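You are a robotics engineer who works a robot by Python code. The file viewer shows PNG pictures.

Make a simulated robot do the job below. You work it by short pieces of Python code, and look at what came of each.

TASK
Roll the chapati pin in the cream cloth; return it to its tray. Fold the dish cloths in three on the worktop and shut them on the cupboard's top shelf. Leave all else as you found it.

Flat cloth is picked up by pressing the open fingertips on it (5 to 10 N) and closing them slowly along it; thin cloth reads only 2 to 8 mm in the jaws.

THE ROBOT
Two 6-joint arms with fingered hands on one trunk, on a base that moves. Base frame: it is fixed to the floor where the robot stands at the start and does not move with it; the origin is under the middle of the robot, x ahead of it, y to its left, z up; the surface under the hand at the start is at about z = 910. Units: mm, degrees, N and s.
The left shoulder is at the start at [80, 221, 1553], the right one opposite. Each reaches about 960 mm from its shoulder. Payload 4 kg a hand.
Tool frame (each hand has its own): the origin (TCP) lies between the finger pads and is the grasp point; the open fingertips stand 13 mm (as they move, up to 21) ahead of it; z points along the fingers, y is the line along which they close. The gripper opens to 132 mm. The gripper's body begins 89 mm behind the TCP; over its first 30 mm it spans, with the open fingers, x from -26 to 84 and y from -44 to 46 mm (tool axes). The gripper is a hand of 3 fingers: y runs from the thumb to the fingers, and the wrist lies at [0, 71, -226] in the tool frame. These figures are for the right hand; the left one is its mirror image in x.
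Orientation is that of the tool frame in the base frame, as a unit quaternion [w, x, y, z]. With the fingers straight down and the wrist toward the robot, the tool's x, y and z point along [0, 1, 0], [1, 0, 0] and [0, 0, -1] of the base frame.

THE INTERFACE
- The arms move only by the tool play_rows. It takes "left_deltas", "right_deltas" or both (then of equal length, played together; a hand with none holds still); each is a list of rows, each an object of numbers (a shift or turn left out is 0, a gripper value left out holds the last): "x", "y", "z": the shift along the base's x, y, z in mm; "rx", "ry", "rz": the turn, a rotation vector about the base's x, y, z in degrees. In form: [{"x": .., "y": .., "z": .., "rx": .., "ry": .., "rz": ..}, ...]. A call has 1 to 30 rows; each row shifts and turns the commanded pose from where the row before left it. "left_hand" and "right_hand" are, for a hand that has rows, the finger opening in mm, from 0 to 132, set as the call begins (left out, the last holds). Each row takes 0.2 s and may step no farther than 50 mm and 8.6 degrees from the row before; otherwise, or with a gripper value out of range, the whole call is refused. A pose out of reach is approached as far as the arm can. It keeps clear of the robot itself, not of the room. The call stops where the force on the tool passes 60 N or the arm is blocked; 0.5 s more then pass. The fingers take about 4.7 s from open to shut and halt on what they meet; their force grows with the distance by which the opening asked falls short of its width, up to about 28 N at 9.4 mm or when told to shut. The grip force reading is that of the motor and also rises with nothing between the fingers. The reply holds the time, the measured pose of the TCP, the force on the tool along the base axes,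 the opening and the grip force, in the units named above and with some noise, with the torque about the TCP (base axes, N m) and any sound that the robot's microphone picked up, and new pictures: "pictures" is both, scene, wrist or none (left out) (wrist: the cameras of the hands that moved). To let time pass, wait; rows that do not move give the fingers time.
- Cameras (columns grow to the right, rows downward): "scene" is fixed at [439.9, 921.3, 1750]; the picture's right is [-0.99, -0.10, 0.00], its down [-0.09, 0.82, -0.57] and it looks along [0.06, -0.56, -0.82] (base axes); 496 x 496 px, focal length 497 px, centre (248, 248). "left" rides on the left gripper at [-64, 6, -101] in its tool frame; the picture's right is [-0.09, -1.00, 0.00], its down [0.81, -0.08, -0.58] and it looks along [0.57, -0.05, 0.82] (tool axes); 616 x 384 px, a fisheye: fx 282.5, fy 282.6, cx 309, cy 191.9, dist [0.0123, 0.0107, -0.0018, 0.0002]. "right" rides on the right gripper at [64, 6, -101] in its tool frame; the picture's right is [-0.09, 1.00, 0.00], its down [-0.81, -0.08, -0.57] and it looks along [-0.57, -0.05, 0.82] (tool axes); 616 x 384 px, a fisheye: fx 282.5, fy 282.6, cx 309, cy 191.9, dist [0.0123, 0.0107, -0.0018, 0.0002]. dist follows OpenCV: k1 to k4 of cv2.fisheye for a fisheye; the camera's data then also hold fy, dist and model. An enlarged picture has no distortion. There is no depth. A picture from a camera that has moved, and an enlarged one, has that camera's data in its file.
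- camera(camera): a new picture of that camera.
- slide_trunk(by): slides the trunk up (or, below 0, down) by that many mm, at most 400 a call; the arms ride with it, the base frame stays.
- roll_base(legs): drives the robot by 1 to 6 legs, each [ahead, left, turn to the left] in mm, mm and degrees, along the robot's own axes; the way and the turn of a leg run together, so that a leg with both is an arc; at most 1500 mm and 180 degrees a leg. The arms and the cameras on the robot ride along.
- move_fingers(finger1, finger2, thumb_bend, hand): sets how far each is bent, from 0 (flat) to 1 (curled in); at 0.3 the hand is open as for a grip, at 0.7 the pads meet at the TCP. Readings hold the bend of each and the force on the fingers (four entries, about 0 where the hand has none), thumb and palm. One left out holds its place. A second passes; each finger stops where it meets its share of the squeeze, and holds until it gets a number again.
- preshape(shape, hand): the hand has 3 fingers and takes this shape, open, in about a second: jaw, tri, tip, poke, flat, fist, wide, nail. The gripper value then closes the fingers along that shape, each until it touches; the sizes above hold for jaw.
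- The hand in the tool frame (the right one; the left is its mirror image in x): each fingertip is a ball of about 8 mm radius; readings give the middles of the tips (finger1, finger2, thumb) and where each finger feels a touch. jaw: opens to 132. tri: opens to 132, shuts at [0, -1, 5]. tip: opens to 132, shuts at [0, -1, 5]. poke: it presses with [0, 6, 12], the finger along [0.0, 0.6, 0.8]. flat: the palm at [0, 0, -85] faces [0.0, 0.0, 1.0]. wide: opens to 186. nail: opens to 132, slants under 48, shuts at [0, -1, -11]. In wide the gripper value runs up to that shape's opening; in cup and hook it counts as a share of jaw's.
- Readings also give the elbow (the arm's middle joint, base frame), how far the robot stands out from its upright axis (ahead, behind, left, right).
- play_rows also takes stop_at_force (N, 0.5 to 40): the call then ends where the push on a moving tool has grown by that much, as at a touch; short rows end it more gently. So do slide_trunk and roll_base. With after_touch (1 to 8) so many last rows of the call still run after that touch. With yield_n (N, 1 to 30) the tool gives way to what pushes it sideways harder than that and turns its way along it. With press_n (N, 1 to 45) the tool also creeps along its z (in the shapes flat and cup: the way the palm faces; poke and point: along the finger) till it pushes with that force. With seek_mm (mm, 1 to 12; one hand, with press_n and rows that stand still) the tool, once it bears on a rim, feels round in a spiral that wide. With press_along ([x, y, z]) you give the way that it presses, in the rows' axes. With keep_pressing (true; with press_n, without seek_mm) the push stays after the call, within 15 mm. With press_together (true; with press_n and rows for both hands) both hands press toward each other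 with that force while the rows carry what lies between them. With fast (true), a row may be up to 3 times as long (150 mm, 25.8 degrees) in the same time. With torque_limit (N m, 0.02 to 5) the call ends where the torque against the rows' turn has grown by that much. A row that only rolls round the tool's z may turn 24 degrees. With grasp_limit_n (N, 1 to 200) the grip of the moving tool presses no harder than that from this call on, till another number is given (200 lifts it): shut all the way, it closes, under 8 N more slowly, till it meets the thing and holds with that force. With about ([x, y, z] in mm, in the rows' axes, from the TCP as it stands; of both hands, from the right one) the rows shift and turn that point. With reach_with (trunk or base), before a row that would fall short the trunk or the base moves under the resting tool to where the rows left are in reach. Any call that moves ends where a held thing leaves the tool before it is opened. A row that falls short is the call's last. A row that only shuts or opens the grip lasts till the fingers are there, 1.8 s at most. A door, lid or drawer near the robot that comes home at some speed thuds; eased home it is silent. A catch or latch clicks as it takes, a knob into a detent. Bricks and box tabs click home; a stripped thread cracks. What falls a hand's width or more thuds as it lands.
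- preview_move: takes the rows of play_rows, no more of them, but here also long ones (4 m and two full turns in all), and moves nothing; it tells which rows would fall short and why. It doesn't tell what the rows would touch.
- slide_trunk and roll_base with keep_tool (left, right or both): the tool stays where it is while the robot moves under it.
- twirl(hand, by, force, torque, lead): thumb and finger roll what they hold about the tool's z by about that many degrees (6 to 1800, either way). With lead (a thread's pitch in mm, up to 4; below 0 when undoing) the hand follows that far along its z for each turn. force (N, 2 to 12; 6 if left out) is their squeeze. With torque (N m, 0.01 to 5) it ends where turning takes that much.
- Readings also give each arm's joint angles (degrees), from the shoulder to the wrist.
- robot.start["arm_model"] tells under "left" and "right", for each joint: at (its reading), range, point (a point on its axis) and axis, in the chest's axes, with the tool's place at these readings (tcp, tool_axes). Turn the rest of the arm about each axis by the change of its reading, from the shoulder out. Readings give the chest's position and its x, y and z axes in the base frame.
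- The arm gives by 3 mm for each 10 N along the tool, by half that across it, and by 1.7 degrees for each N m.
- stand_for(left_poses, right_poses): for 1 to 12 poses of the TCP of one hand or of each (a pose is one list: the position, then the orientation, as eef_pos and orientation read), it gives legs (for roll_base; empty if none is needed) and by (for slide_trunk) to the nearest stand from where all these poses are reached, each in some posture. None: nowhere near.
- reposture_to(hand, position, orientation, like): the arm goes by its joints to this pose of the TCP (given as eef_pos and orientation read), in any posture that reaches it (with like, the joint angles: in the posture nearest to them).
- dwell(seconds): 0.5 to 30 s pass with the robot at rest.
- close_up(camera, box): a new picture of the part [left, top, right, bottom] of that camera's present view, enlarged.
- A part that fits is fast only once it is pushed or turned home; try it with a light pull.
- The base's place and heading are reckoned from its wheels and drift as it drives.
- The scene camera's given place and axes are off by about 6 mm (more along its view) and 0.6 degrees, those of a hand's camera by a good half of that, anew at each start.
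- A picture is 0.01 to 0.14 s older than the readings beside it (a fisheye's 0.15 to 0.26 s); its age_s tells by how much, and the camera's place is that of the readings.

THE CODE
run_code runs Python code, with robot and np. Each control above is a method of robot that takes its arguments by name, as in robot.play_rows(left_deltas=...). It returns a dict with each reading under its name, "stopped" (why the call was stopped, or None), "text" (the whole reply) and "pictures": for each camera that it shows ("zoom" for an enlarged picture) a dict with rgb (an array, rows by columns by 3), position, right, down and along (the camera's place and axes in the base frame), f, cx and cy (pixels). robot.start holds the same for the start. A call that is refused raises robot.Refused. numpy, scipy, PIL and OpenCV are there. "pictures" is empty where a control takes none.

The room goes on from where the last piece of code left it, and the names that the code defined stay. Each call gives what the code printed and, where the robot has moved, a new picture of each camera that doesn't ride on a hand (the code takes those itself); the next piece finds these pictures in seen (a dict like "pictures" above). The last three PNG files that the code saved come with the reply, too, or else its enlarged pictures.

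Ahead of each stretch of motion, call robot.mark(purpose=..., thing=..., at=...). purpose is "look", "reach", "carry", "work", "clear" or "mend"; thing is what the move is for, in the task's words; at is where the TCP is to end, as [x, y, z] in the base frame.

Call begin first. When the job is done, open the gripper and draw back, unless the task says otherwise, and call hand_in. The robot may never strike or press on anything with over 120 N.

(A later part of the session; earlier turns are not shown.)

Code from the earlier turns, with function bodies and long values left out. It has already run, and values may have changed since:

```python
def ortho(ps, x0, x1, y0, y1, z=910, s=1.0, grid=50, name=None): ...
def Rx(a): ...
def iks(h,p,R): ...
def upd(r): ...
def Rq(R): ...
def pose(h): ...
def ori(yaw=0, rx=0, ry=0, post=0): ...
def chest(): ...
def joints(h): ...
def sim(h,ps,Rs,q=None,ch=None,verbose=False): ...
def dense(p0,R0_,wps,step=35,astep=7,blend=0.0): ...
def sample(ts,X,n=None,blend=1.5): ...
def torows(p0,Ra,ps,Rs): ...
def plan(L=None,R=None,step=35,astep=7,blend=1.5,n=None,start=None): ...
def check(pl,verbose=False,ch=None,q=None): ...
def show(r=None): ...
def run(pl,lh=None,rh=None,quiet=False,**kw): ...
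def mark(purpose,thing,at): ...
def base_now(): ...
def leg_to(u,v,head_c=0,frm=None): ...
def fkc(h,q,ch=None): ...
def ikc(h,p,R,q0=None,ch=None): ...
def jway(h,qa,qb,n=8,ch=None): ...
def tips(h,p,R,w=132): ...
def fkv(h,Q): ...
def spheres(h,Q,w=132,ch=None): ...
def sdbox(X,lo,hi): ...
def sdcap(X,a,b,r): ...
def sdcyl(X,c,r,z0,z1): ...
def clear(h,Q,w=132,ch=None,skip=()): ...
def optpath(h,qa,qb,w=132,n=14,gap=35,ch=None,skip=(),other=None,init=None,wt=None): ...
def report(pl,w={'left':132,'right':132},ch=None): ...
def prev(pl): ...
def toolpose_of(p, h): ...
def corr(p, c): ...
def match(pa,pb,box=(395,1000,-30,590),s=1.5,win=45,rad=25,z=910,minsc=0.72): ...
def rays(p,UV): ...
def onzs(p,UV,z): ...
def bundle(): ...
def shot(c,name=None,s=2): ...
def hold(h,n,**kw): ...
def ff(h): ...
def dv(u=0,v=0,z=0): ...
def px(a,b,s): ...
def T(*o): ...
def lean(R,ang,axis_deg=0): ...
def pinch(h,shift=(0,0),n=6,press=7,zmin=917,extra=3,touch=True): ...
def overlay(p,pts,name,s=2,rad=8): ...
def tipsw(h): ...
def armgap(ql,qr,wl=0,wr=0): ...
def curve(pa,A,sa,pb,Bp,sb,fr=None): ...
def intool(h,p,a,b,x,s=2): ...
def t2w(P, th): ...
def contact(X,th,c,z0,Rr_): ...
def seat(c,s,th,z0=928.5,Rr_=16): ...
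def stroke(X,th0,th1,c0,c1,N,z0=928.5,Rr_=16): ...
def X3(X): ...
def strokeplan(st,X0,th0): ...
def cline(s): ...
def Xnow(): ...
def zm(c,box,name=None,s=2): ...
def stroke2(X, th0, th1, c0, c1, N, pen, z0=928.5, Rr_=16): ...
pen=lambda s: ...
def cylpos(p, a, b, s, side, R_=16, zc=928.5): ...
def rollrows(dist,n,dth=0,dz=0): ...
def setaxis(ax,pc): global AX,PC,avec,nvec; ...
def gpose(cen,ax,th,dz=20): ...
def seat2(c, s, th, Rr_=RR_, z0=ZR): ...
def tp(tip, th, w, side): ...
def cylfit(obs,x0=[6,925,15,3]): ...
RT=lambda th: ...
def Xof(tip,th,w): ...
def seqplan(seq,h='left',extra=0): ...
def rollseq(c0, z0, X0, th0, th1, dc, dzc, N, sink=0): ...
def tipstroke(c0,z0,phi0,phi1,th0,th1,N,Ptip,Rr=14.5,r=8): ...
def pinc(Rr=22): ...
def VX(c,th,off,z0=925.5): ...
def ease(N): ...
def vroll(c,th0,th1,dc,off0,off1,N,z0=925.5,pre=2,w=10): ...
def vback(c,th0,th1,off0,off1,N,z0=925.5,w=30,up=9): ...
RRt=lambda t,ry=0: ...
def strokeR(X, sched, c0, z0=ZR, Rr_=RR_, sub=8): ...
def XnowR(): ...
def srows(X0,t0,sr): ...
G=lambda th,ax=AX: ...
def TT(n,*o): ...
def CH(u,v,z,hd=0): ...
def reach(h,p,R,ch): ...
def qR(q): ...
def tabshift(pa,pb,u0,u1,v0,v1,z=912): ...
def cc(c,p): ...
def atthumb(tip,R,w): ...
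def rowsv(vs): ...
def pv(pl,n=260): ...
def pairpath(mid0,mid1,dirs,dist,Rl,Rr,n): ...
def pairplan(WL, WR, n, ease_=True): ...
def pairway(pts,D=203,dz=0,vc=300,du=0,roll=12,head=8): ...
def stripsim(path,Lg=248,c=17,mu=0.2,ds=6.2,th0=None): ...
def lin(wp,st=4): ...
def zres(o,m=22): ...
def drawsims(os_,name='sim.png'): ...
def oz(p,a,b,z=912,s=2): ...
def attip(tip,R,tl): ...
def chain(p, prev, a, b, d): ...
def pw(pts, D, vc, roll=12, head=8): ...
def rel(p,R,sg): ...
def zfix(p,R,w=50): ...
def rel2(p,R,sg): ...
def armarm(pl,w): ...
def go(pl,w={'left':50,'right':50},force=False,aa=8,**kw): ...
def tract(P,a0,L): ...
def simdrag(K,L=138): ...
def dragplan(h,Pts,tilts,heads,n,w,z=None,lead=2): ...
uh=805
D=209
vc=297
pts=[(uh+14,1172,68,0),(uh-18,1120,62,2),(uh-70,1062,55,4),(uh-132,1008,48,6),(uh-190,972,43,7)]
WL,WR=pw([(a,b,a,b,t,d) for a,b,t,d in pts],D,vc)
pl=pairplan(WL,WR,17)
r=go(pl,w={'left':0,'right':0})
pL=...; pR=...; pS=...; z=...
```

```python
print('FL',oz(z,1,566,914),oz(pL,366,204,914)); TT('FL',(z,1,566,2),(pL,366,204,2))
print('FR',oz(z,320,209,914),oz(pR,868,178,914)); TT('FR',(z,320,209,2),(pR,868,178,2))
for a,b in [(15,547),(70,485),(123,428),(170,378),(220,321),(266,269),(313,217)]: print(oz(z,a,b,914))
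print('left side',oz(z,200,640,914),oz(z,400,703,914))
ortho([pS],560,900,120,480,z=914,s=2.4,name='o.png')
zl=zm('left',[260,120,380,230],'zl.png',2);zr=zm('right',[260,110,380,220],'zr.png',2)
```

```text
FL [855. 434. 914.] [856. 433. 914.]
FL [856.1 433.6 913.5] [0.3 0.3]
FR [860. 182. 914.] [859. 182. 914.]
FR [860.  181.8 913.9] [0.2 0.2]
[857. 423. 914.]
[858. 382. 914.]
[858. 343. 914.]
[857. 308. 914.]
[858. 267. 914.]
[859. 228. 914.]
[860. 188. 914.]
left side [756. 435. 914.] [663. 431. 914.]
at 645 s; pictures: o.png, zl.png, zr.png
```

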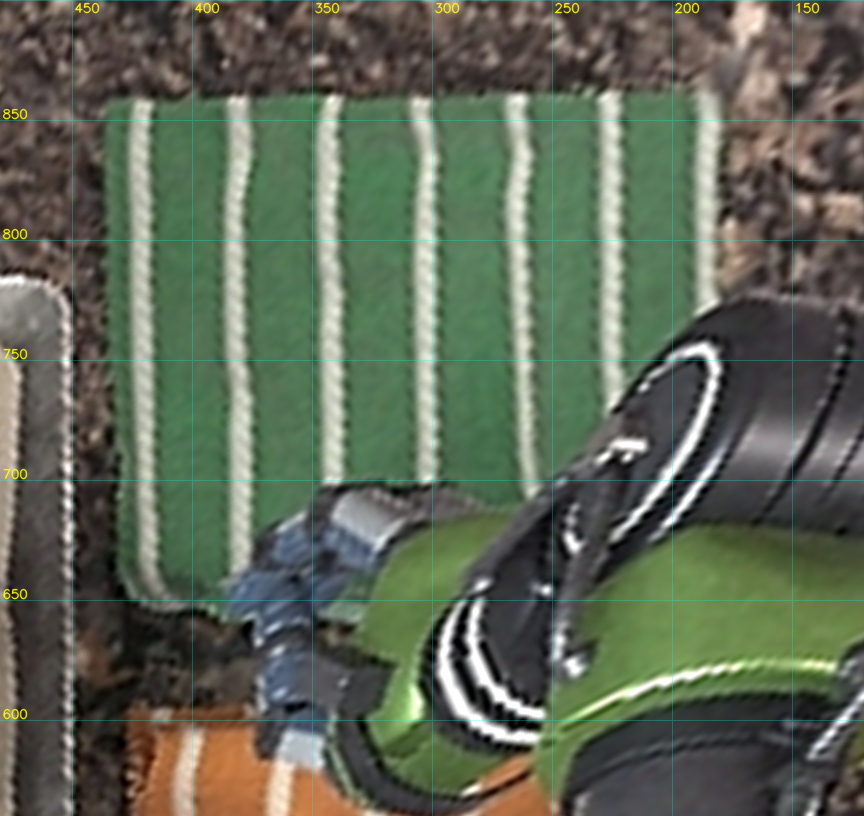

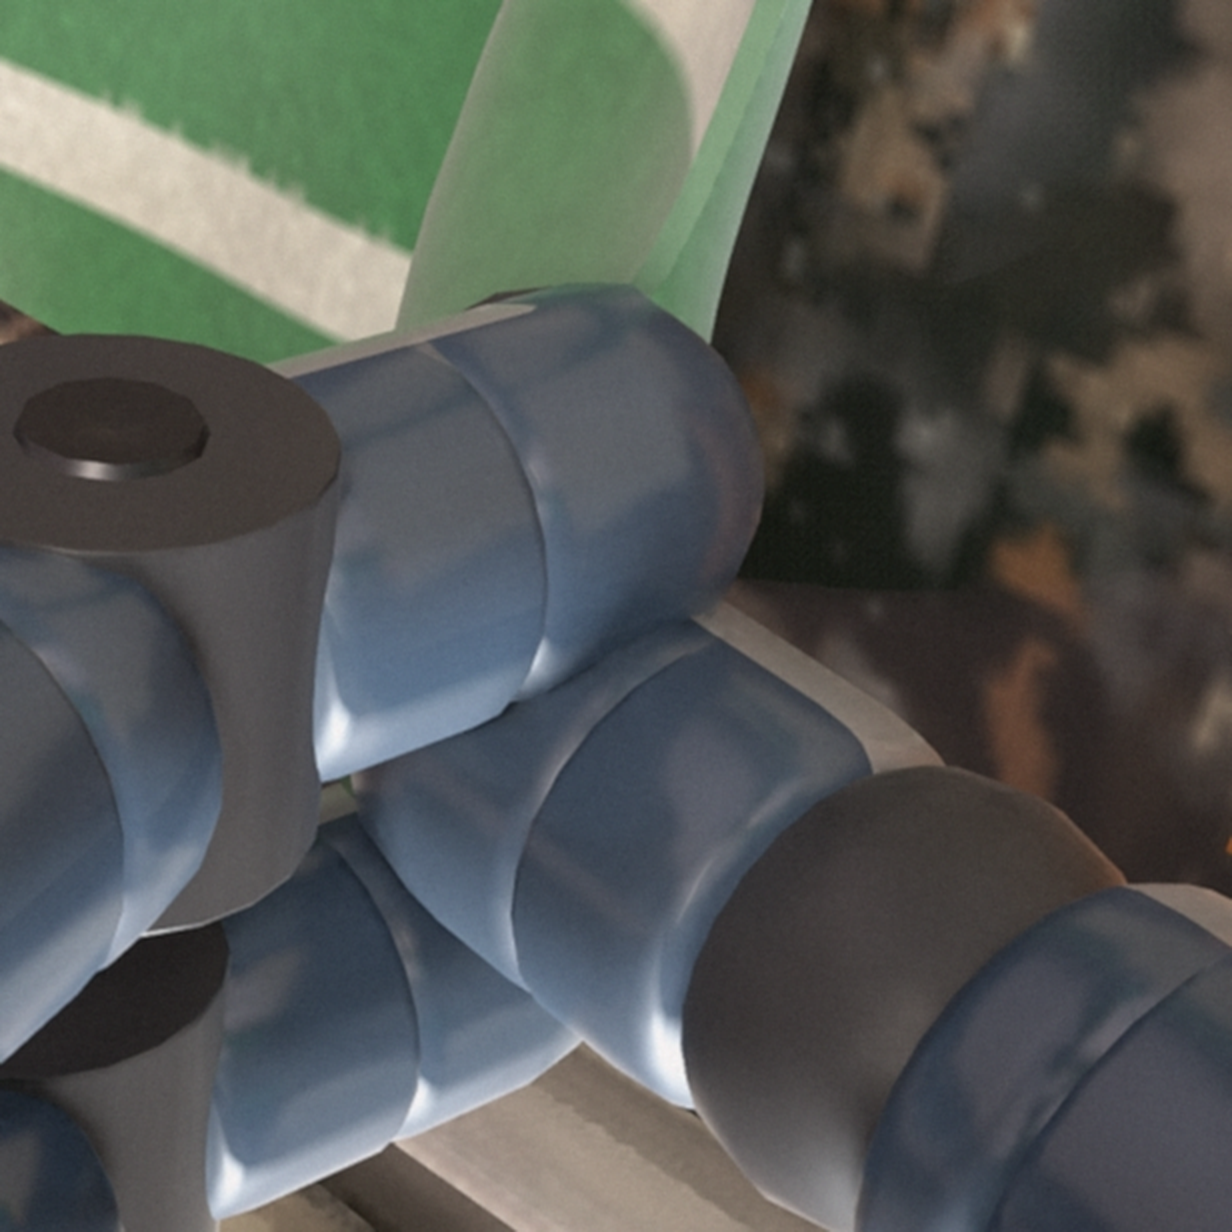

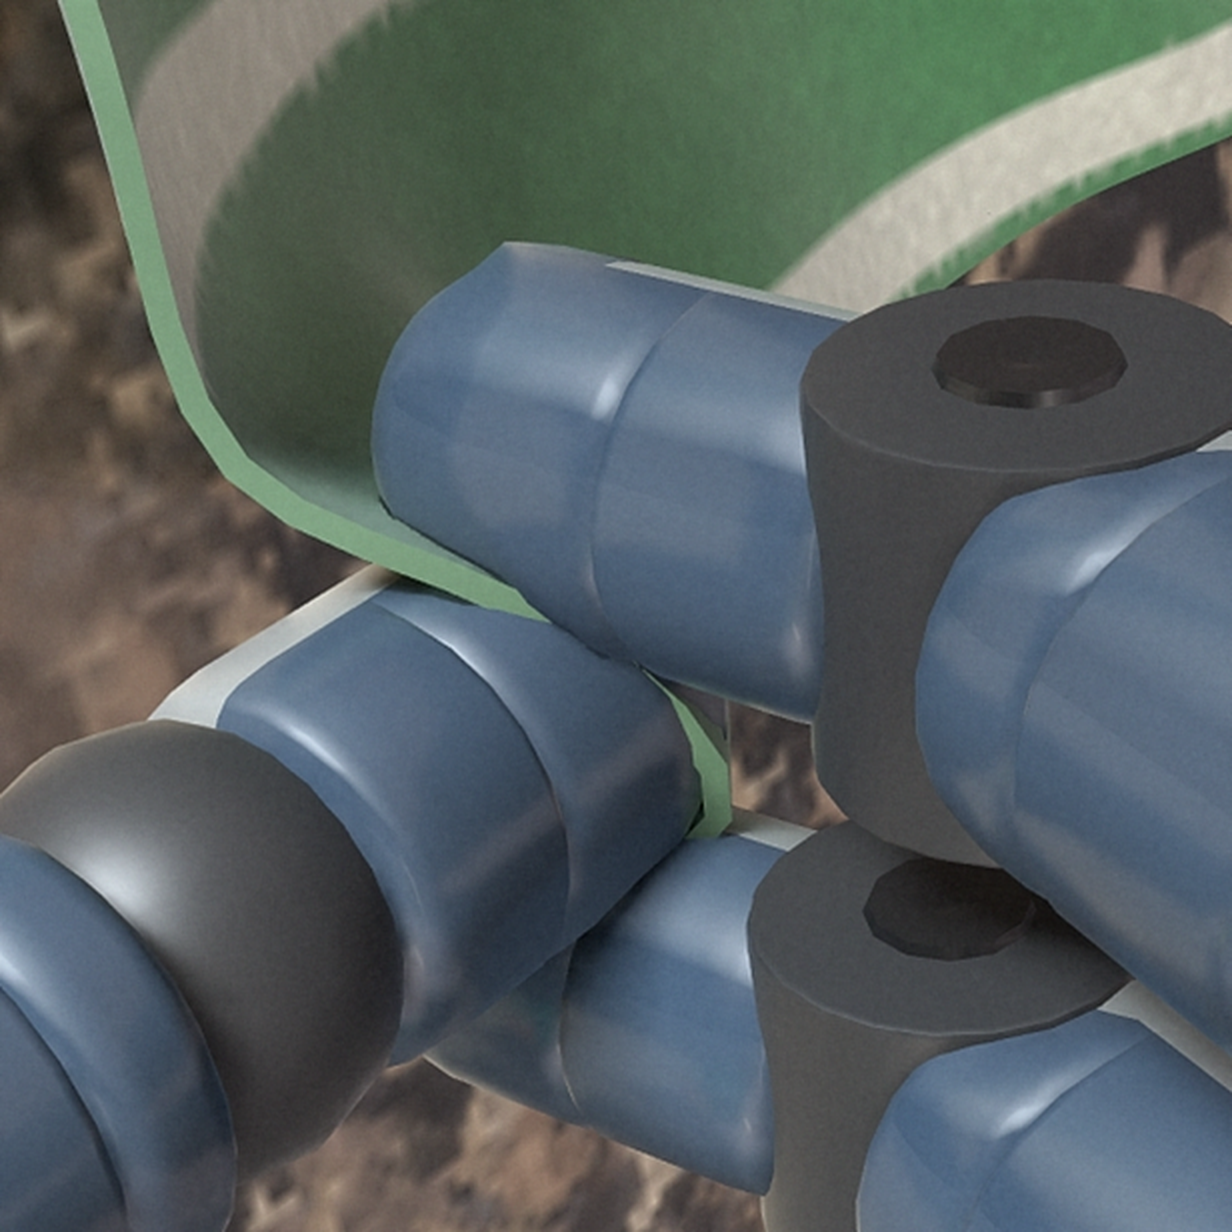

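```python
FL,FR=856,860;D=209;vc=305
def ph(pts,D=D,vc=vc): return pw([(FL+a,b,FR+a,b,t) for a,b,t in pts],D,vc)
WL,WR=ph([(-196,1008,46),(-144,1052,50),(-90,1093,55)])
pl=pairplan(WL,WR,11)
mark('work','green dish cloth',WL[-1][0])
r=go(pl,w={'left':0,'right':0})
if r is not None:
    ff('left');ff('right')
    pS=shot('scene');z=zm('scene',[40,50,220,200],'s.png',2);pL=shot('left','l.png',2);pR=shot('right','r.png',2)
```

```text
left rows 11 maxerr 0.2 margin [ 94.  62.  51. 156.  24. 158.] qend [ -9.  12.  92.   8. -89.  10.] dq 2 minelbow z 1211 minwrist z 1188
right rows 11 maxerr 0.2 margin [ 91.  63.  51. 157.  25. 155.] qend [-11.  14.  91.   7. -88.  12.] dq 2 minelbow z 1210 minwrist z 1188
left {'counter': 48, 'wall': 234, 'wok': 322, 'wokh': 543, 'wokl': 384, 'hob': 390, 'tray': 49}
right {'counter': 49, 'wall': 230, 'wok': 132, 'wokh': 297, 'wokl': 200, 'hob': 204, 'tray': 225}
arm-arm 59 (np.int64(0), np.int64(6), np.int64(6))
left [ 766.2  409.2 1092.8] z [0.81, -0.11, -0.57] y [0.58, 0.13, 0.8] F [-0.1 -2.5 -2.2] w 0.0 gf 27.7 q [ -9.  12.  94.   7. -89.  10.]
right [ 770.8  201.  1092.1] z [0.81, 0.11, -0.58] y [0.59, -0.13, 0.8] F [ 0.3 -2.1 -4. ] w 0.0 gf 27.9 q [-11.  13.  92.   7. -89.  12.]
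t 647.9 chest [  98.   297.5 1587. ] {}
left ff [0.1, 0.0, 0.1, 0.0, 0.0, 0.1] tips [[-11.9, -1.4, 4.0], [12.3, 2.4, 4.1], [0.2, -1.9, 2.4]] bend [0.73, 0.72, 0.7]
right ff [0.1, 0.0, 0.1, 0.0, 0.0, 0.1] tips [[12.1, 3.3, 5.2], [-12.0, 0.2, 3.0], [-0.2, 1.5, 2.0]] bend [0.72, 0.74, 0.7]
at 648 s; pictures: scene, s.png, l.png, r.png
```

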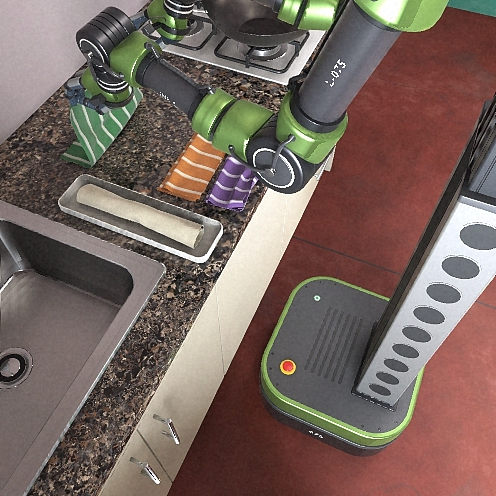

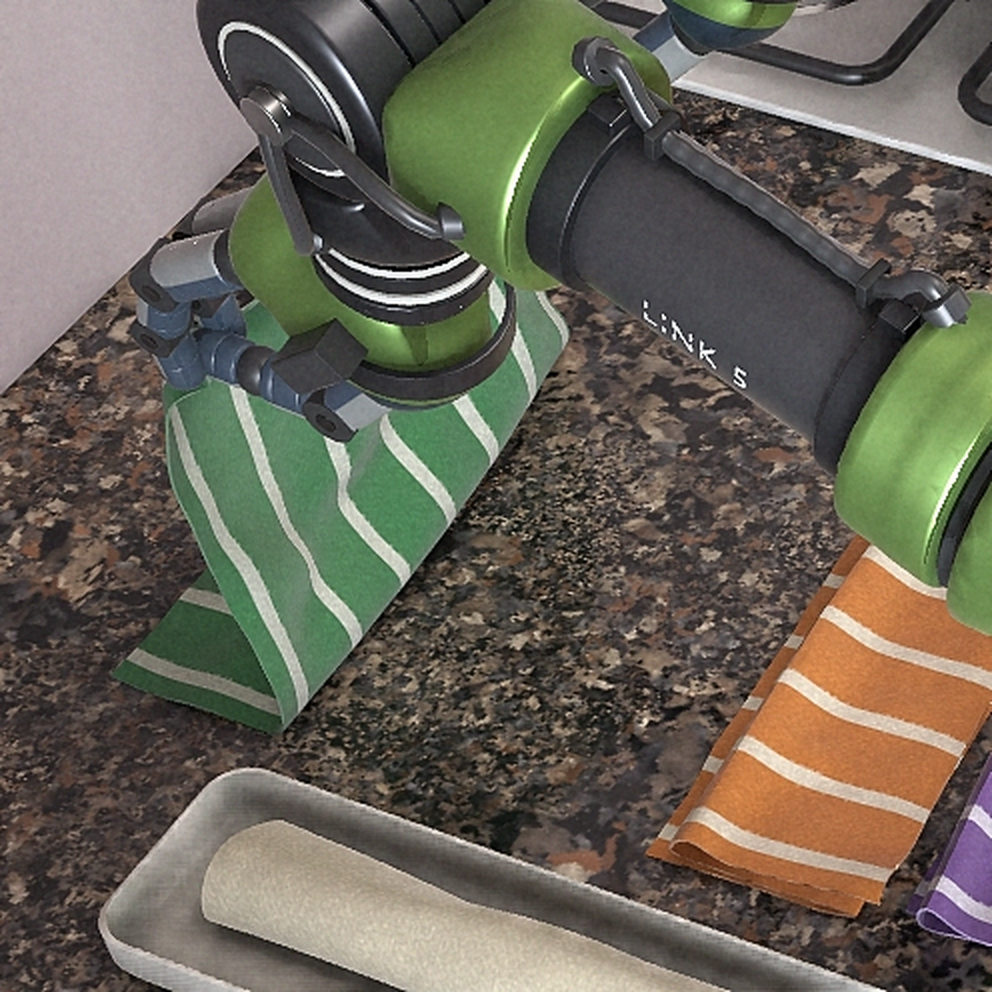

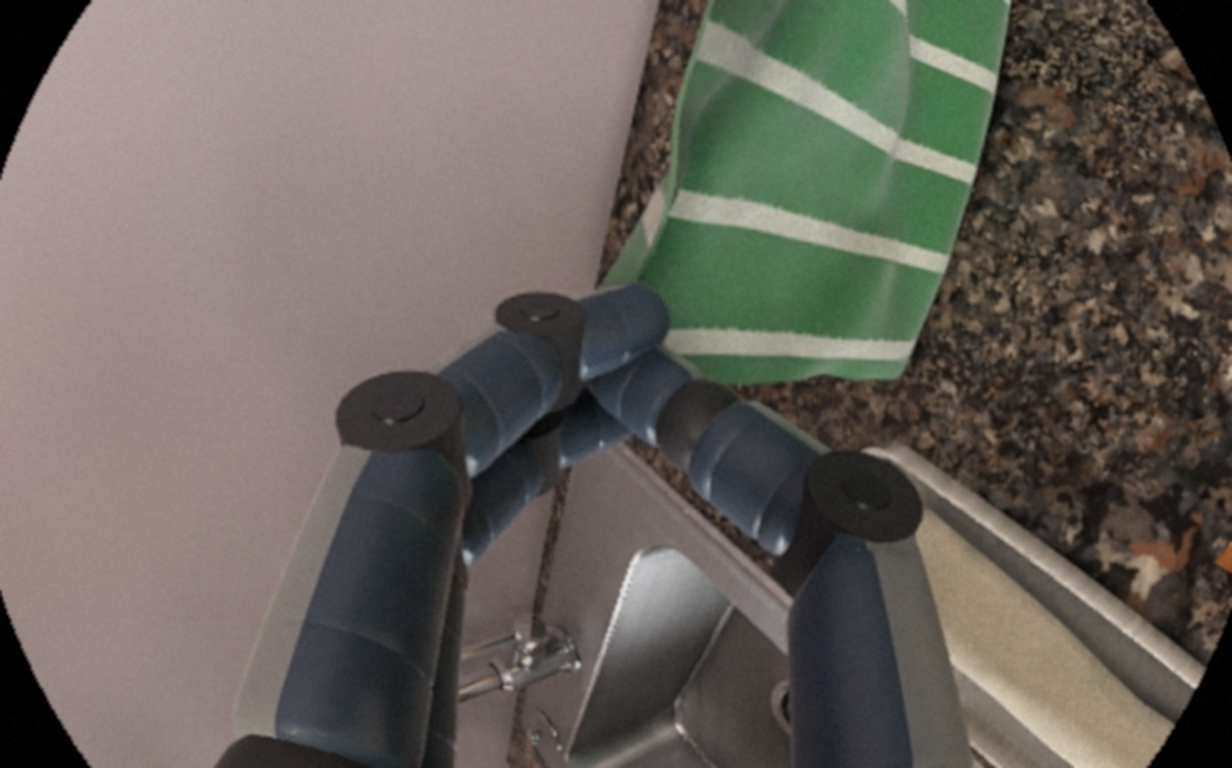

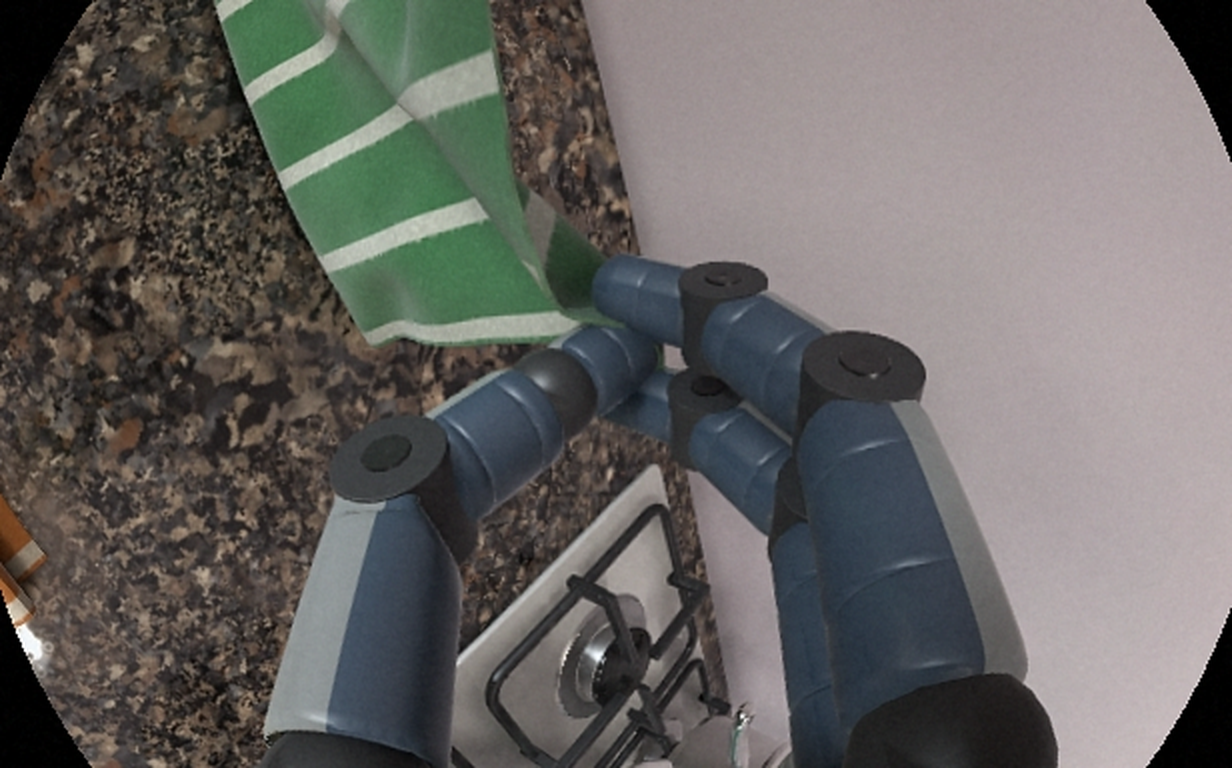

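```python
print('FL',oz(z,110,677,914))
TT('foldL',(z,282,732,2),(pL,901,377,2))
TT('foldR',(z,570,332,2),(pR,372,346,2))
TT('S1',(z,306,698,2),(pL,912,350,2))
TT('S3',(z,405,584,2),(pL,973,173,2))
TT('S5',(z,496,453,2),(pR,282,180,2))
```

```text
FL [856. 435. 914.]
foldL [768.2 434.9 918.8] [0.4 0.4]
foldR [786.4 176.2 927. ] [0.7 0.7]
S1 [766.  419.2 924.9] [0.2 0.2]
S3 [772.5 337.7 915.5] [0.4 0.4]
S5 [774.  260.5 926.8] [1. 1.]
at 648 s; pictures: none, as the robot has not moved
```

```python
WL,WR=ph([(-63,1069,52),(-33,1039,50),(-5,1007,47)])
pl=pairplan(WL,WR,9)
mark('work','green dish cloth',WL[-1][0])
r=go(pl,w={'left':0,'right':0})
if r is not None:
    ff('left');ff('right')
    pS=shot('scene');z=zm('scene',[30,60,190,200],'s.png',2);pL=shot('left','l.png',2);pR=shot('right','r.png',2)
```

```text
left rows 9 maxerr 0.2 margin [ 98.  79.  49. 156.  26. 162.] qend [ -8.  32.  51.   8. -75.   7.] dq 7 minelbow z 1230 minwrist z 1211
right rows 9 maxerr 0.1 margin [ 96.  80.  46. 156.  27. 160.] qend [-10.  34.  48.   8. -74.   9.] dq 7 minelbow z 1233 minwrist z 1211
left {'counter': 79, 'wall': 148, 'wok': 348, 'wokh': 593, 'wokl': 362, 'hob': 399, 'tray': 86}
right {'counter': 79, 'wall': 144, 'wok': 163, 'wokh': 296, 'wokl': 169, 'hob': 215, 'tray': 240}
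arm-arm 61 (np.int64(8), np.int64(6), np.int64(6))
left [ 851.2  409.8 1006.5] z [0.72, -0.1, -0.68] y [0.69, 0.12, 0.71] F [-0.6 -2.1 -1.4] w 0.0 gf 28.0 q [ -8.  31.  53.   8. -76.   8.]
right [ 854.7  200.3 1007.6] z [0.73, 0.1, -0.68] y [0.68, -0.11, 0.72] F [ 0.5 -0.8 -4.2] w 0.0 gf 27.4 q [-10.  32.  51.   8. -75.   9.]
t 650.7 chest [  99.7  297.5 1587. ] {}
left ff [0.0, 0.0, 0.0, 0.0, 0.1, 0.1] tips [[-11.9, -1.4, 4.0], [12.3, 2.4, 4.1], [0.2, -2.4, 2.2]] bend [0.73, 0.72, 0.7]
right ff [0.0, 0.0, 0.0, 0.0, 0.1, 0.1] tips [[12.1, 3.3, 5.2], [-12.2, -0.6, 3.0], [-0.2, 1.5, 2.0]] bend [0.72, 0.74, 0.7]
at 652 s; pictures: scene, s.png, l.png, r.png
```

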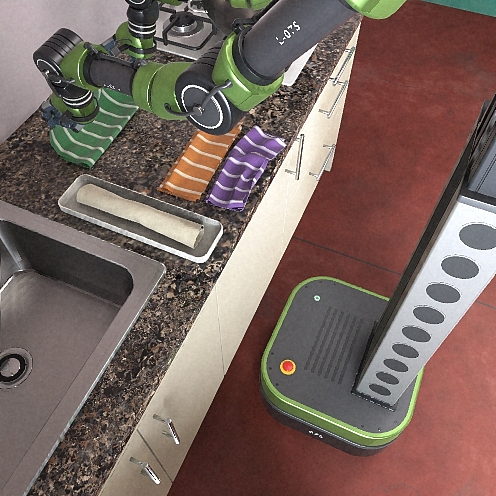

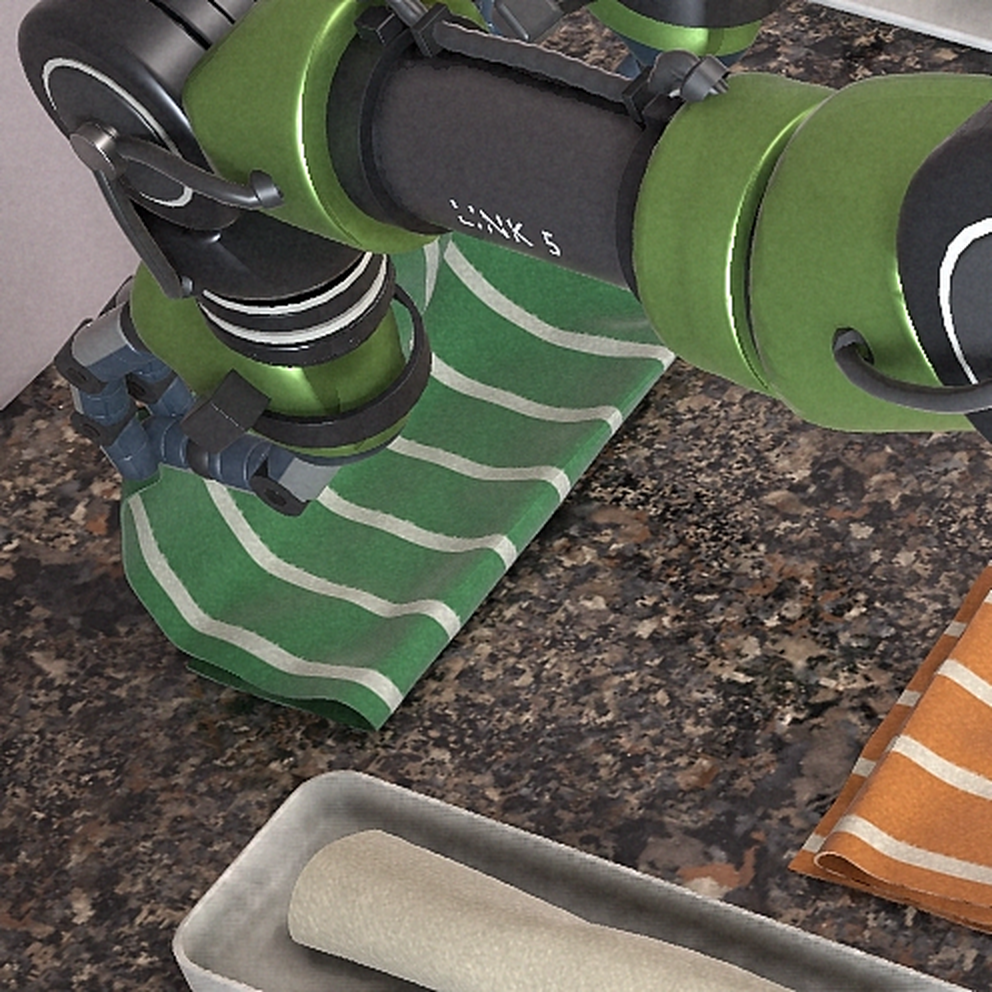

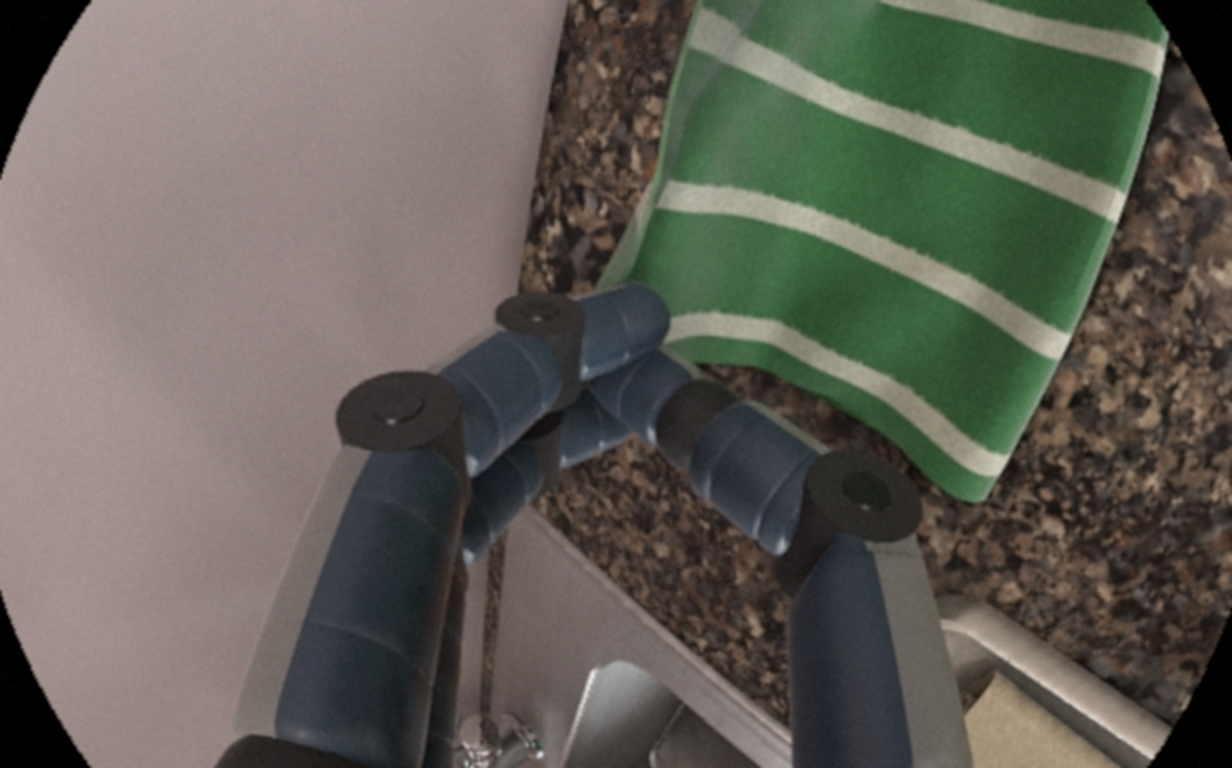

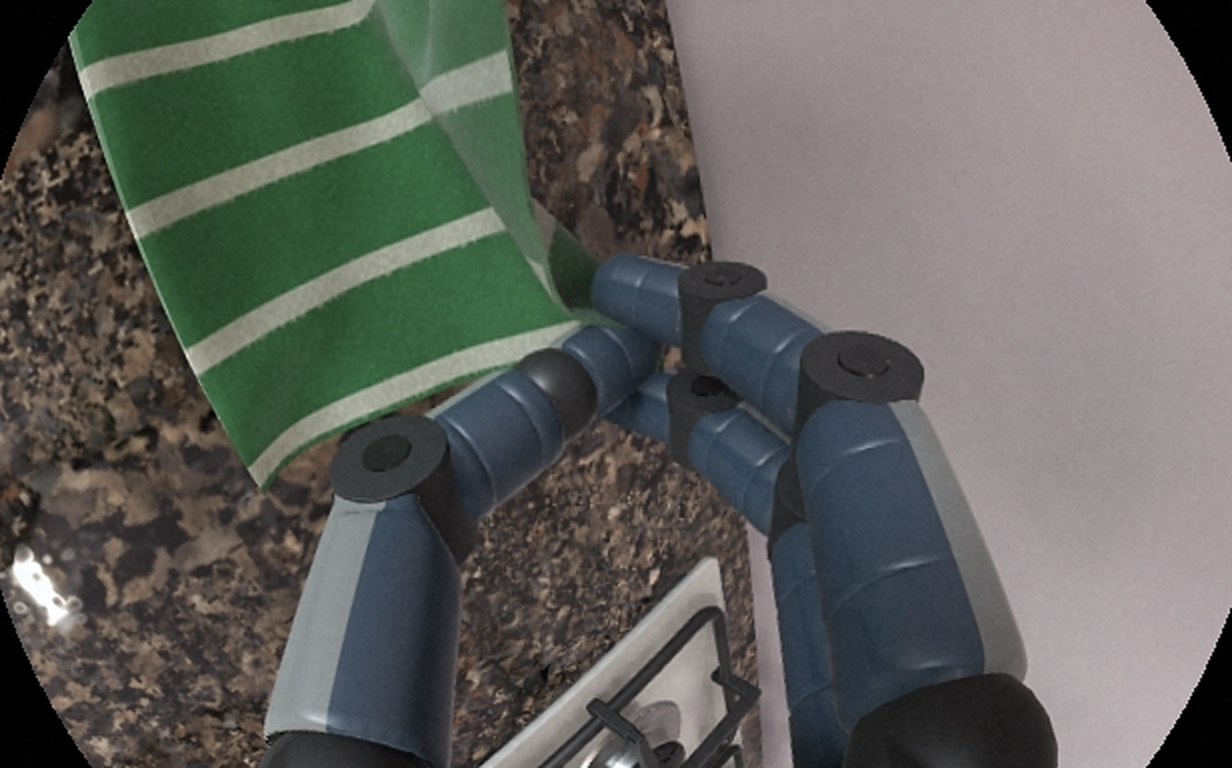

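```python
print('FL',oz(z,186,667,914))
TT('foldL',(z,380,728,2),(pL,982,500,2))
TT('S1',(z,396,704,2),(pL,1003,465,2))
TT('S2',(z,455,628,2),(pL,1066,348,2))
TT('S3',(z,511,556,2),(pL,1122,207,2))
TT('S5',(z,617,420,2),(pR,131,227,2))
TT('S6',(z,672,357,2),(pR,192,362,2))
print('foldR',oz(pR,262,490,920),oz(pR,192,362,920),oz(pR,131,227,920),oz(pR,85,85,920))
print('foldL',oz(pL,982,500,920),oz(pL,1066,348,920),oz(pL,1122,207,920))
TT('bendL',(z,178,650,2),(pL,775,372,2))
```

```text
FL [856. 434. 914.]
foldL [771.8 432.2 916.1] [0.7 0.7]
S1 [772.6 419.2 916.1] [0.1 0.1]
S2 [772.9 378.9 918.6] [0.2 0.2]
S3 [774.  338.1 919.6] [0.5 0.5]
S5 [776.  259.5 923.2] [0.4 0.4]
S6 [776.2 218.9 923.2] [1. 1.]
foldR [777. 174. 920.] [777. 219. 920.] [776. 260. 920.] [776. 301. 920.]
foldL [773. 431. 920.] [773. 379. 920.] [774. 338. 920.]
bendL [856.8 431.6 919.1] [2.2 2.2]
at 652 s; pictures: none, as the robot has not moved
```

```python
WL,WR=ph([(-2,990,45),(-27,962,42),(-61,941,38)])
pl=pairplan(WL,WR,9)
mark('work','green dish cloth',WL[-1][0])
r=go(pl,w={'left':0,'right':0})
if r is not None:
    ff('left');ff('right')
    pS=shot('scene');z=zm('scene',[30,60,190,200],'s.png',2);pL=shot('left','l.png',2);pR=shot('right','r.png',2)
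```

```text
left rows 9 maxerr 0.2 margin [ 99.  88.  40. 156.  38. 164.] qend [ -8.  30.  45.   8. -77.   8.] dq 3 minelbow z 1283 minwrist z 1161
right rows 9 maxerr 0.2 margin [ 97.  86.  36. 156.  39. 162.] qend [-10.  32.  42.   8. -76.  10.] dq 4 minelbow z 1290 minwrist z 1161
left {'counter': 14, 'wall': 142, 'wok': 340, 'wokh': 601, 'wokl': 359, 'hob': 384, 'tray': 40}
right {'counter': 14, 'wall': 138, 'wok': 139, 'wokh': 315, 'wokl': 153, 'hob': 198, 'tray': 208}
arm-arm 57 (np.int64(8), np.int64(6), np.int64(6))
left [795.  409.2 941.8] z [0.61, -0.09, -0.78] y [0.79, 0.1, 0.61] F [-0.2 -1.5 -1.5] w 0.0 gf 28.0 q [ -9.  29.  48.   8. -78.   8.]
right [799.2 200.8 940.7] z [0.61, 0.09, -0.79] y [0.8, -0.1, 0.6] F [ 0.1 -1.1 -4.2] w 0.0 gf 27.8 q [-10.  32.  44.   8. -76.  10.]
t 654.6 chest [  99.2  297.4 1587. ] {}
left ff [0.0, 0.0, 0.0, 0.0, 0.0, 0.0] tips [[-11.9, -1.4, 4.0], [12.3, 2.4, 4.1], [0.2, -2.4, 2.2]] bend [0.73, 0.72, 0.7]
right ff [0.1, 0.0, 0.0, 0.0, 0.0, 0.1] tips [[12.1, 3.3, 5.2], [-12.2, -0.6, 3.0], [-0.2, 1.5, 2.0]] bend [0.72, 0.74, 0.7]
at 658 s; pictures: scene, s.png, l.png, r.png
```

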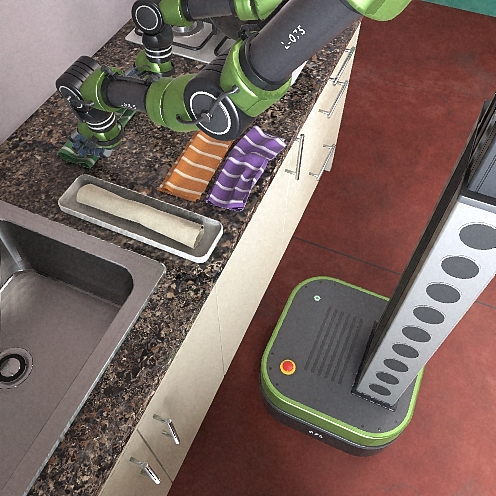

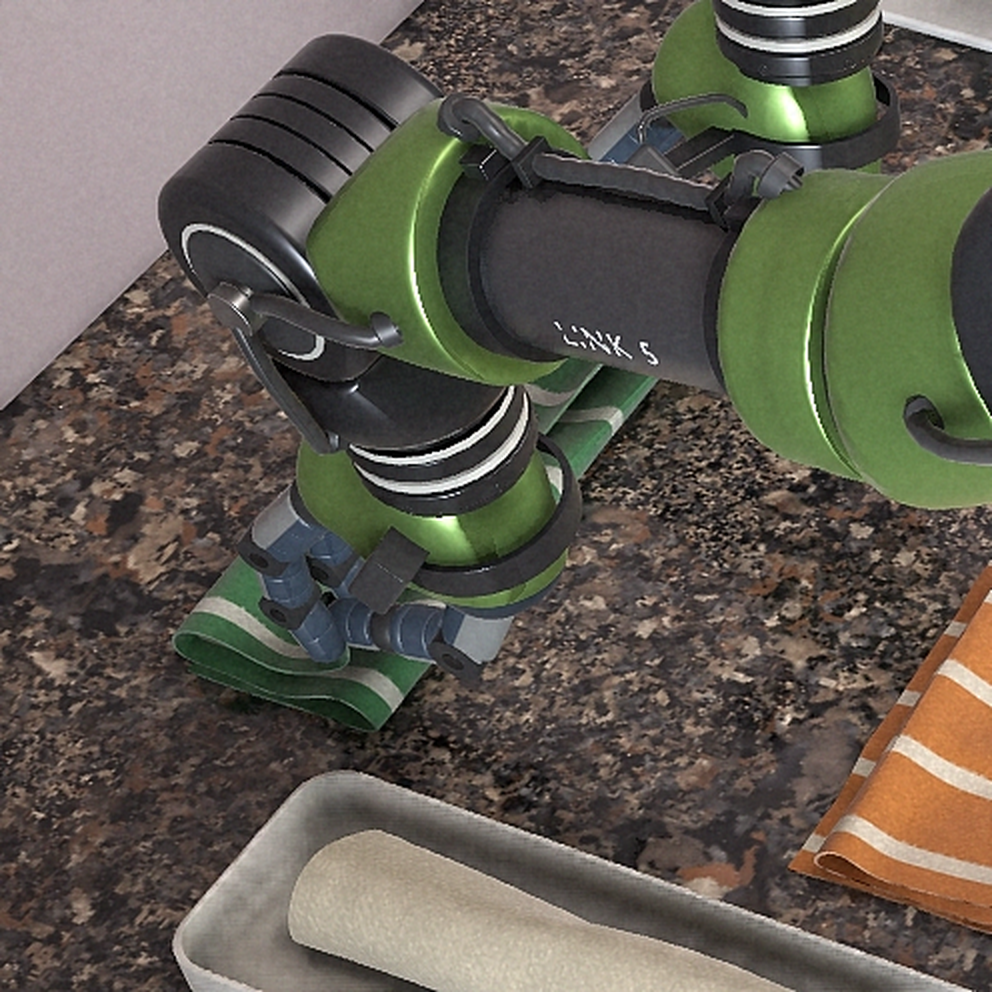

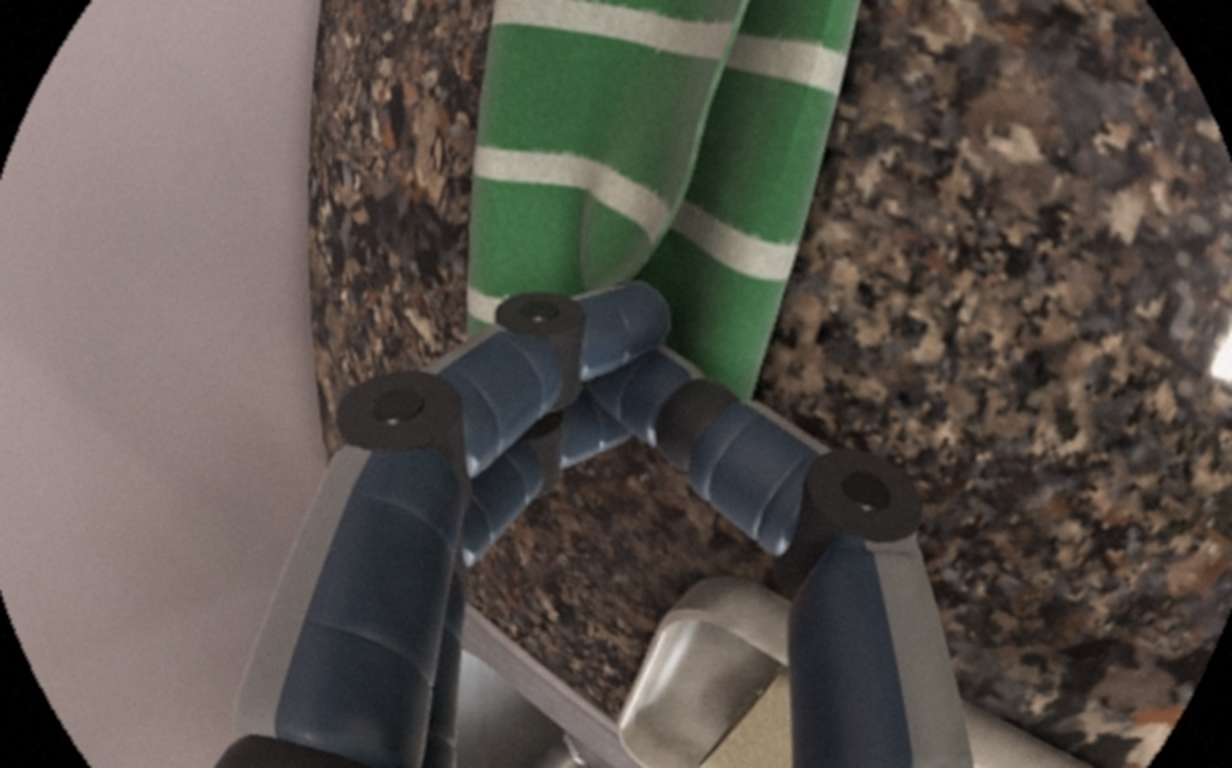

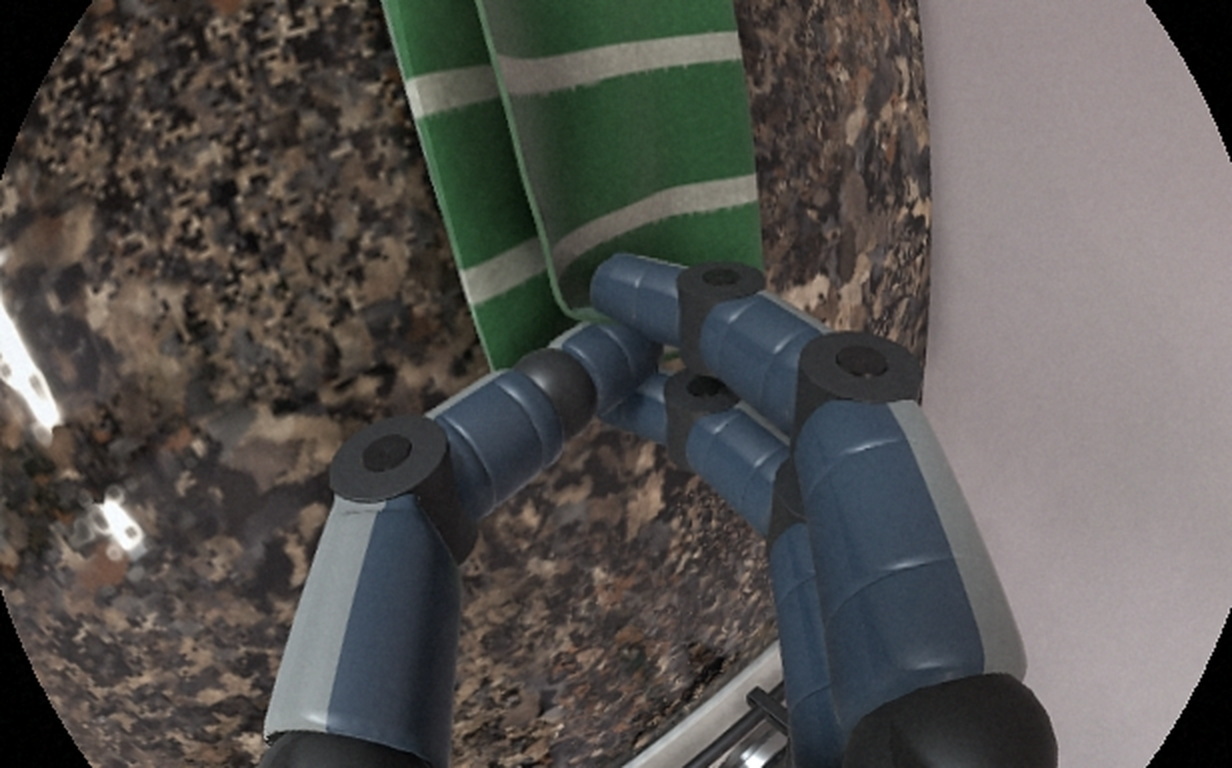

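```python
WL,WR=ph([(-71,940,48)],D=207)
pl=pairplan(WL,WR,3)
mark('work','green dish cloth',WL[-1][0])
r=go(pl,w={'left':0,'right':0})
if r is not None:
    pS=shot('scene');z=zm('scene',[30,80,150,200],'s.png',2);pL=shot('left','l.png',2);pR=shot('right','r.png',2)
```

```text
left rows 3 maxerr 0.0 margin [ 98.  87.  48. 156.  40. 164.] qend [ -9.  21.  56.   8. -69.   7.] dq 4 minelbow z 1252 minwrist z 1142
right rows 3 maxerr 0.0 margin [ 96.  89.  45. 156.  41. 162.] qend [-11.  23.  54.   8. -68.   9.] dq 4 minelbow z 1256 minwrist z 1142
left {'counter': 12, 'wall': 207, 'wok': 335, 'wokh': 592, 'wokl': 361, 'hob': 383, 'tray': 36}
right {'counter': 12, 'wall': 203, 'wok': 114, 'wokh': 299, 'wokl': 153, 'hob': 193, 'tray': 205}
arm-arm 57 (np.int64(0), np.int64(6), np.int64(6))
left [785.  408.9 939.9] z [0.73, -0.1, -0.67] y [0.68, 0.11, 0.73] F [ 0.3 -1.6 -2.2] w 0.0 gf 28.1 q [ -9.  21.  58.   8. -70.   8.]
right [789.  201.3 941.1] z [0.74, 0.11, -0.67] y [0.68, -0.11, 0.73] F [ 1.2 -1.6 -3.5] w 0.0 gf 28.2 q [-11.  22.  56.   8. -69.   9.]
t 659.4 chest [  98.4  297.4 1587. ] {}
at 661 s; pictures: scene, s.png, l.png, r.png
```

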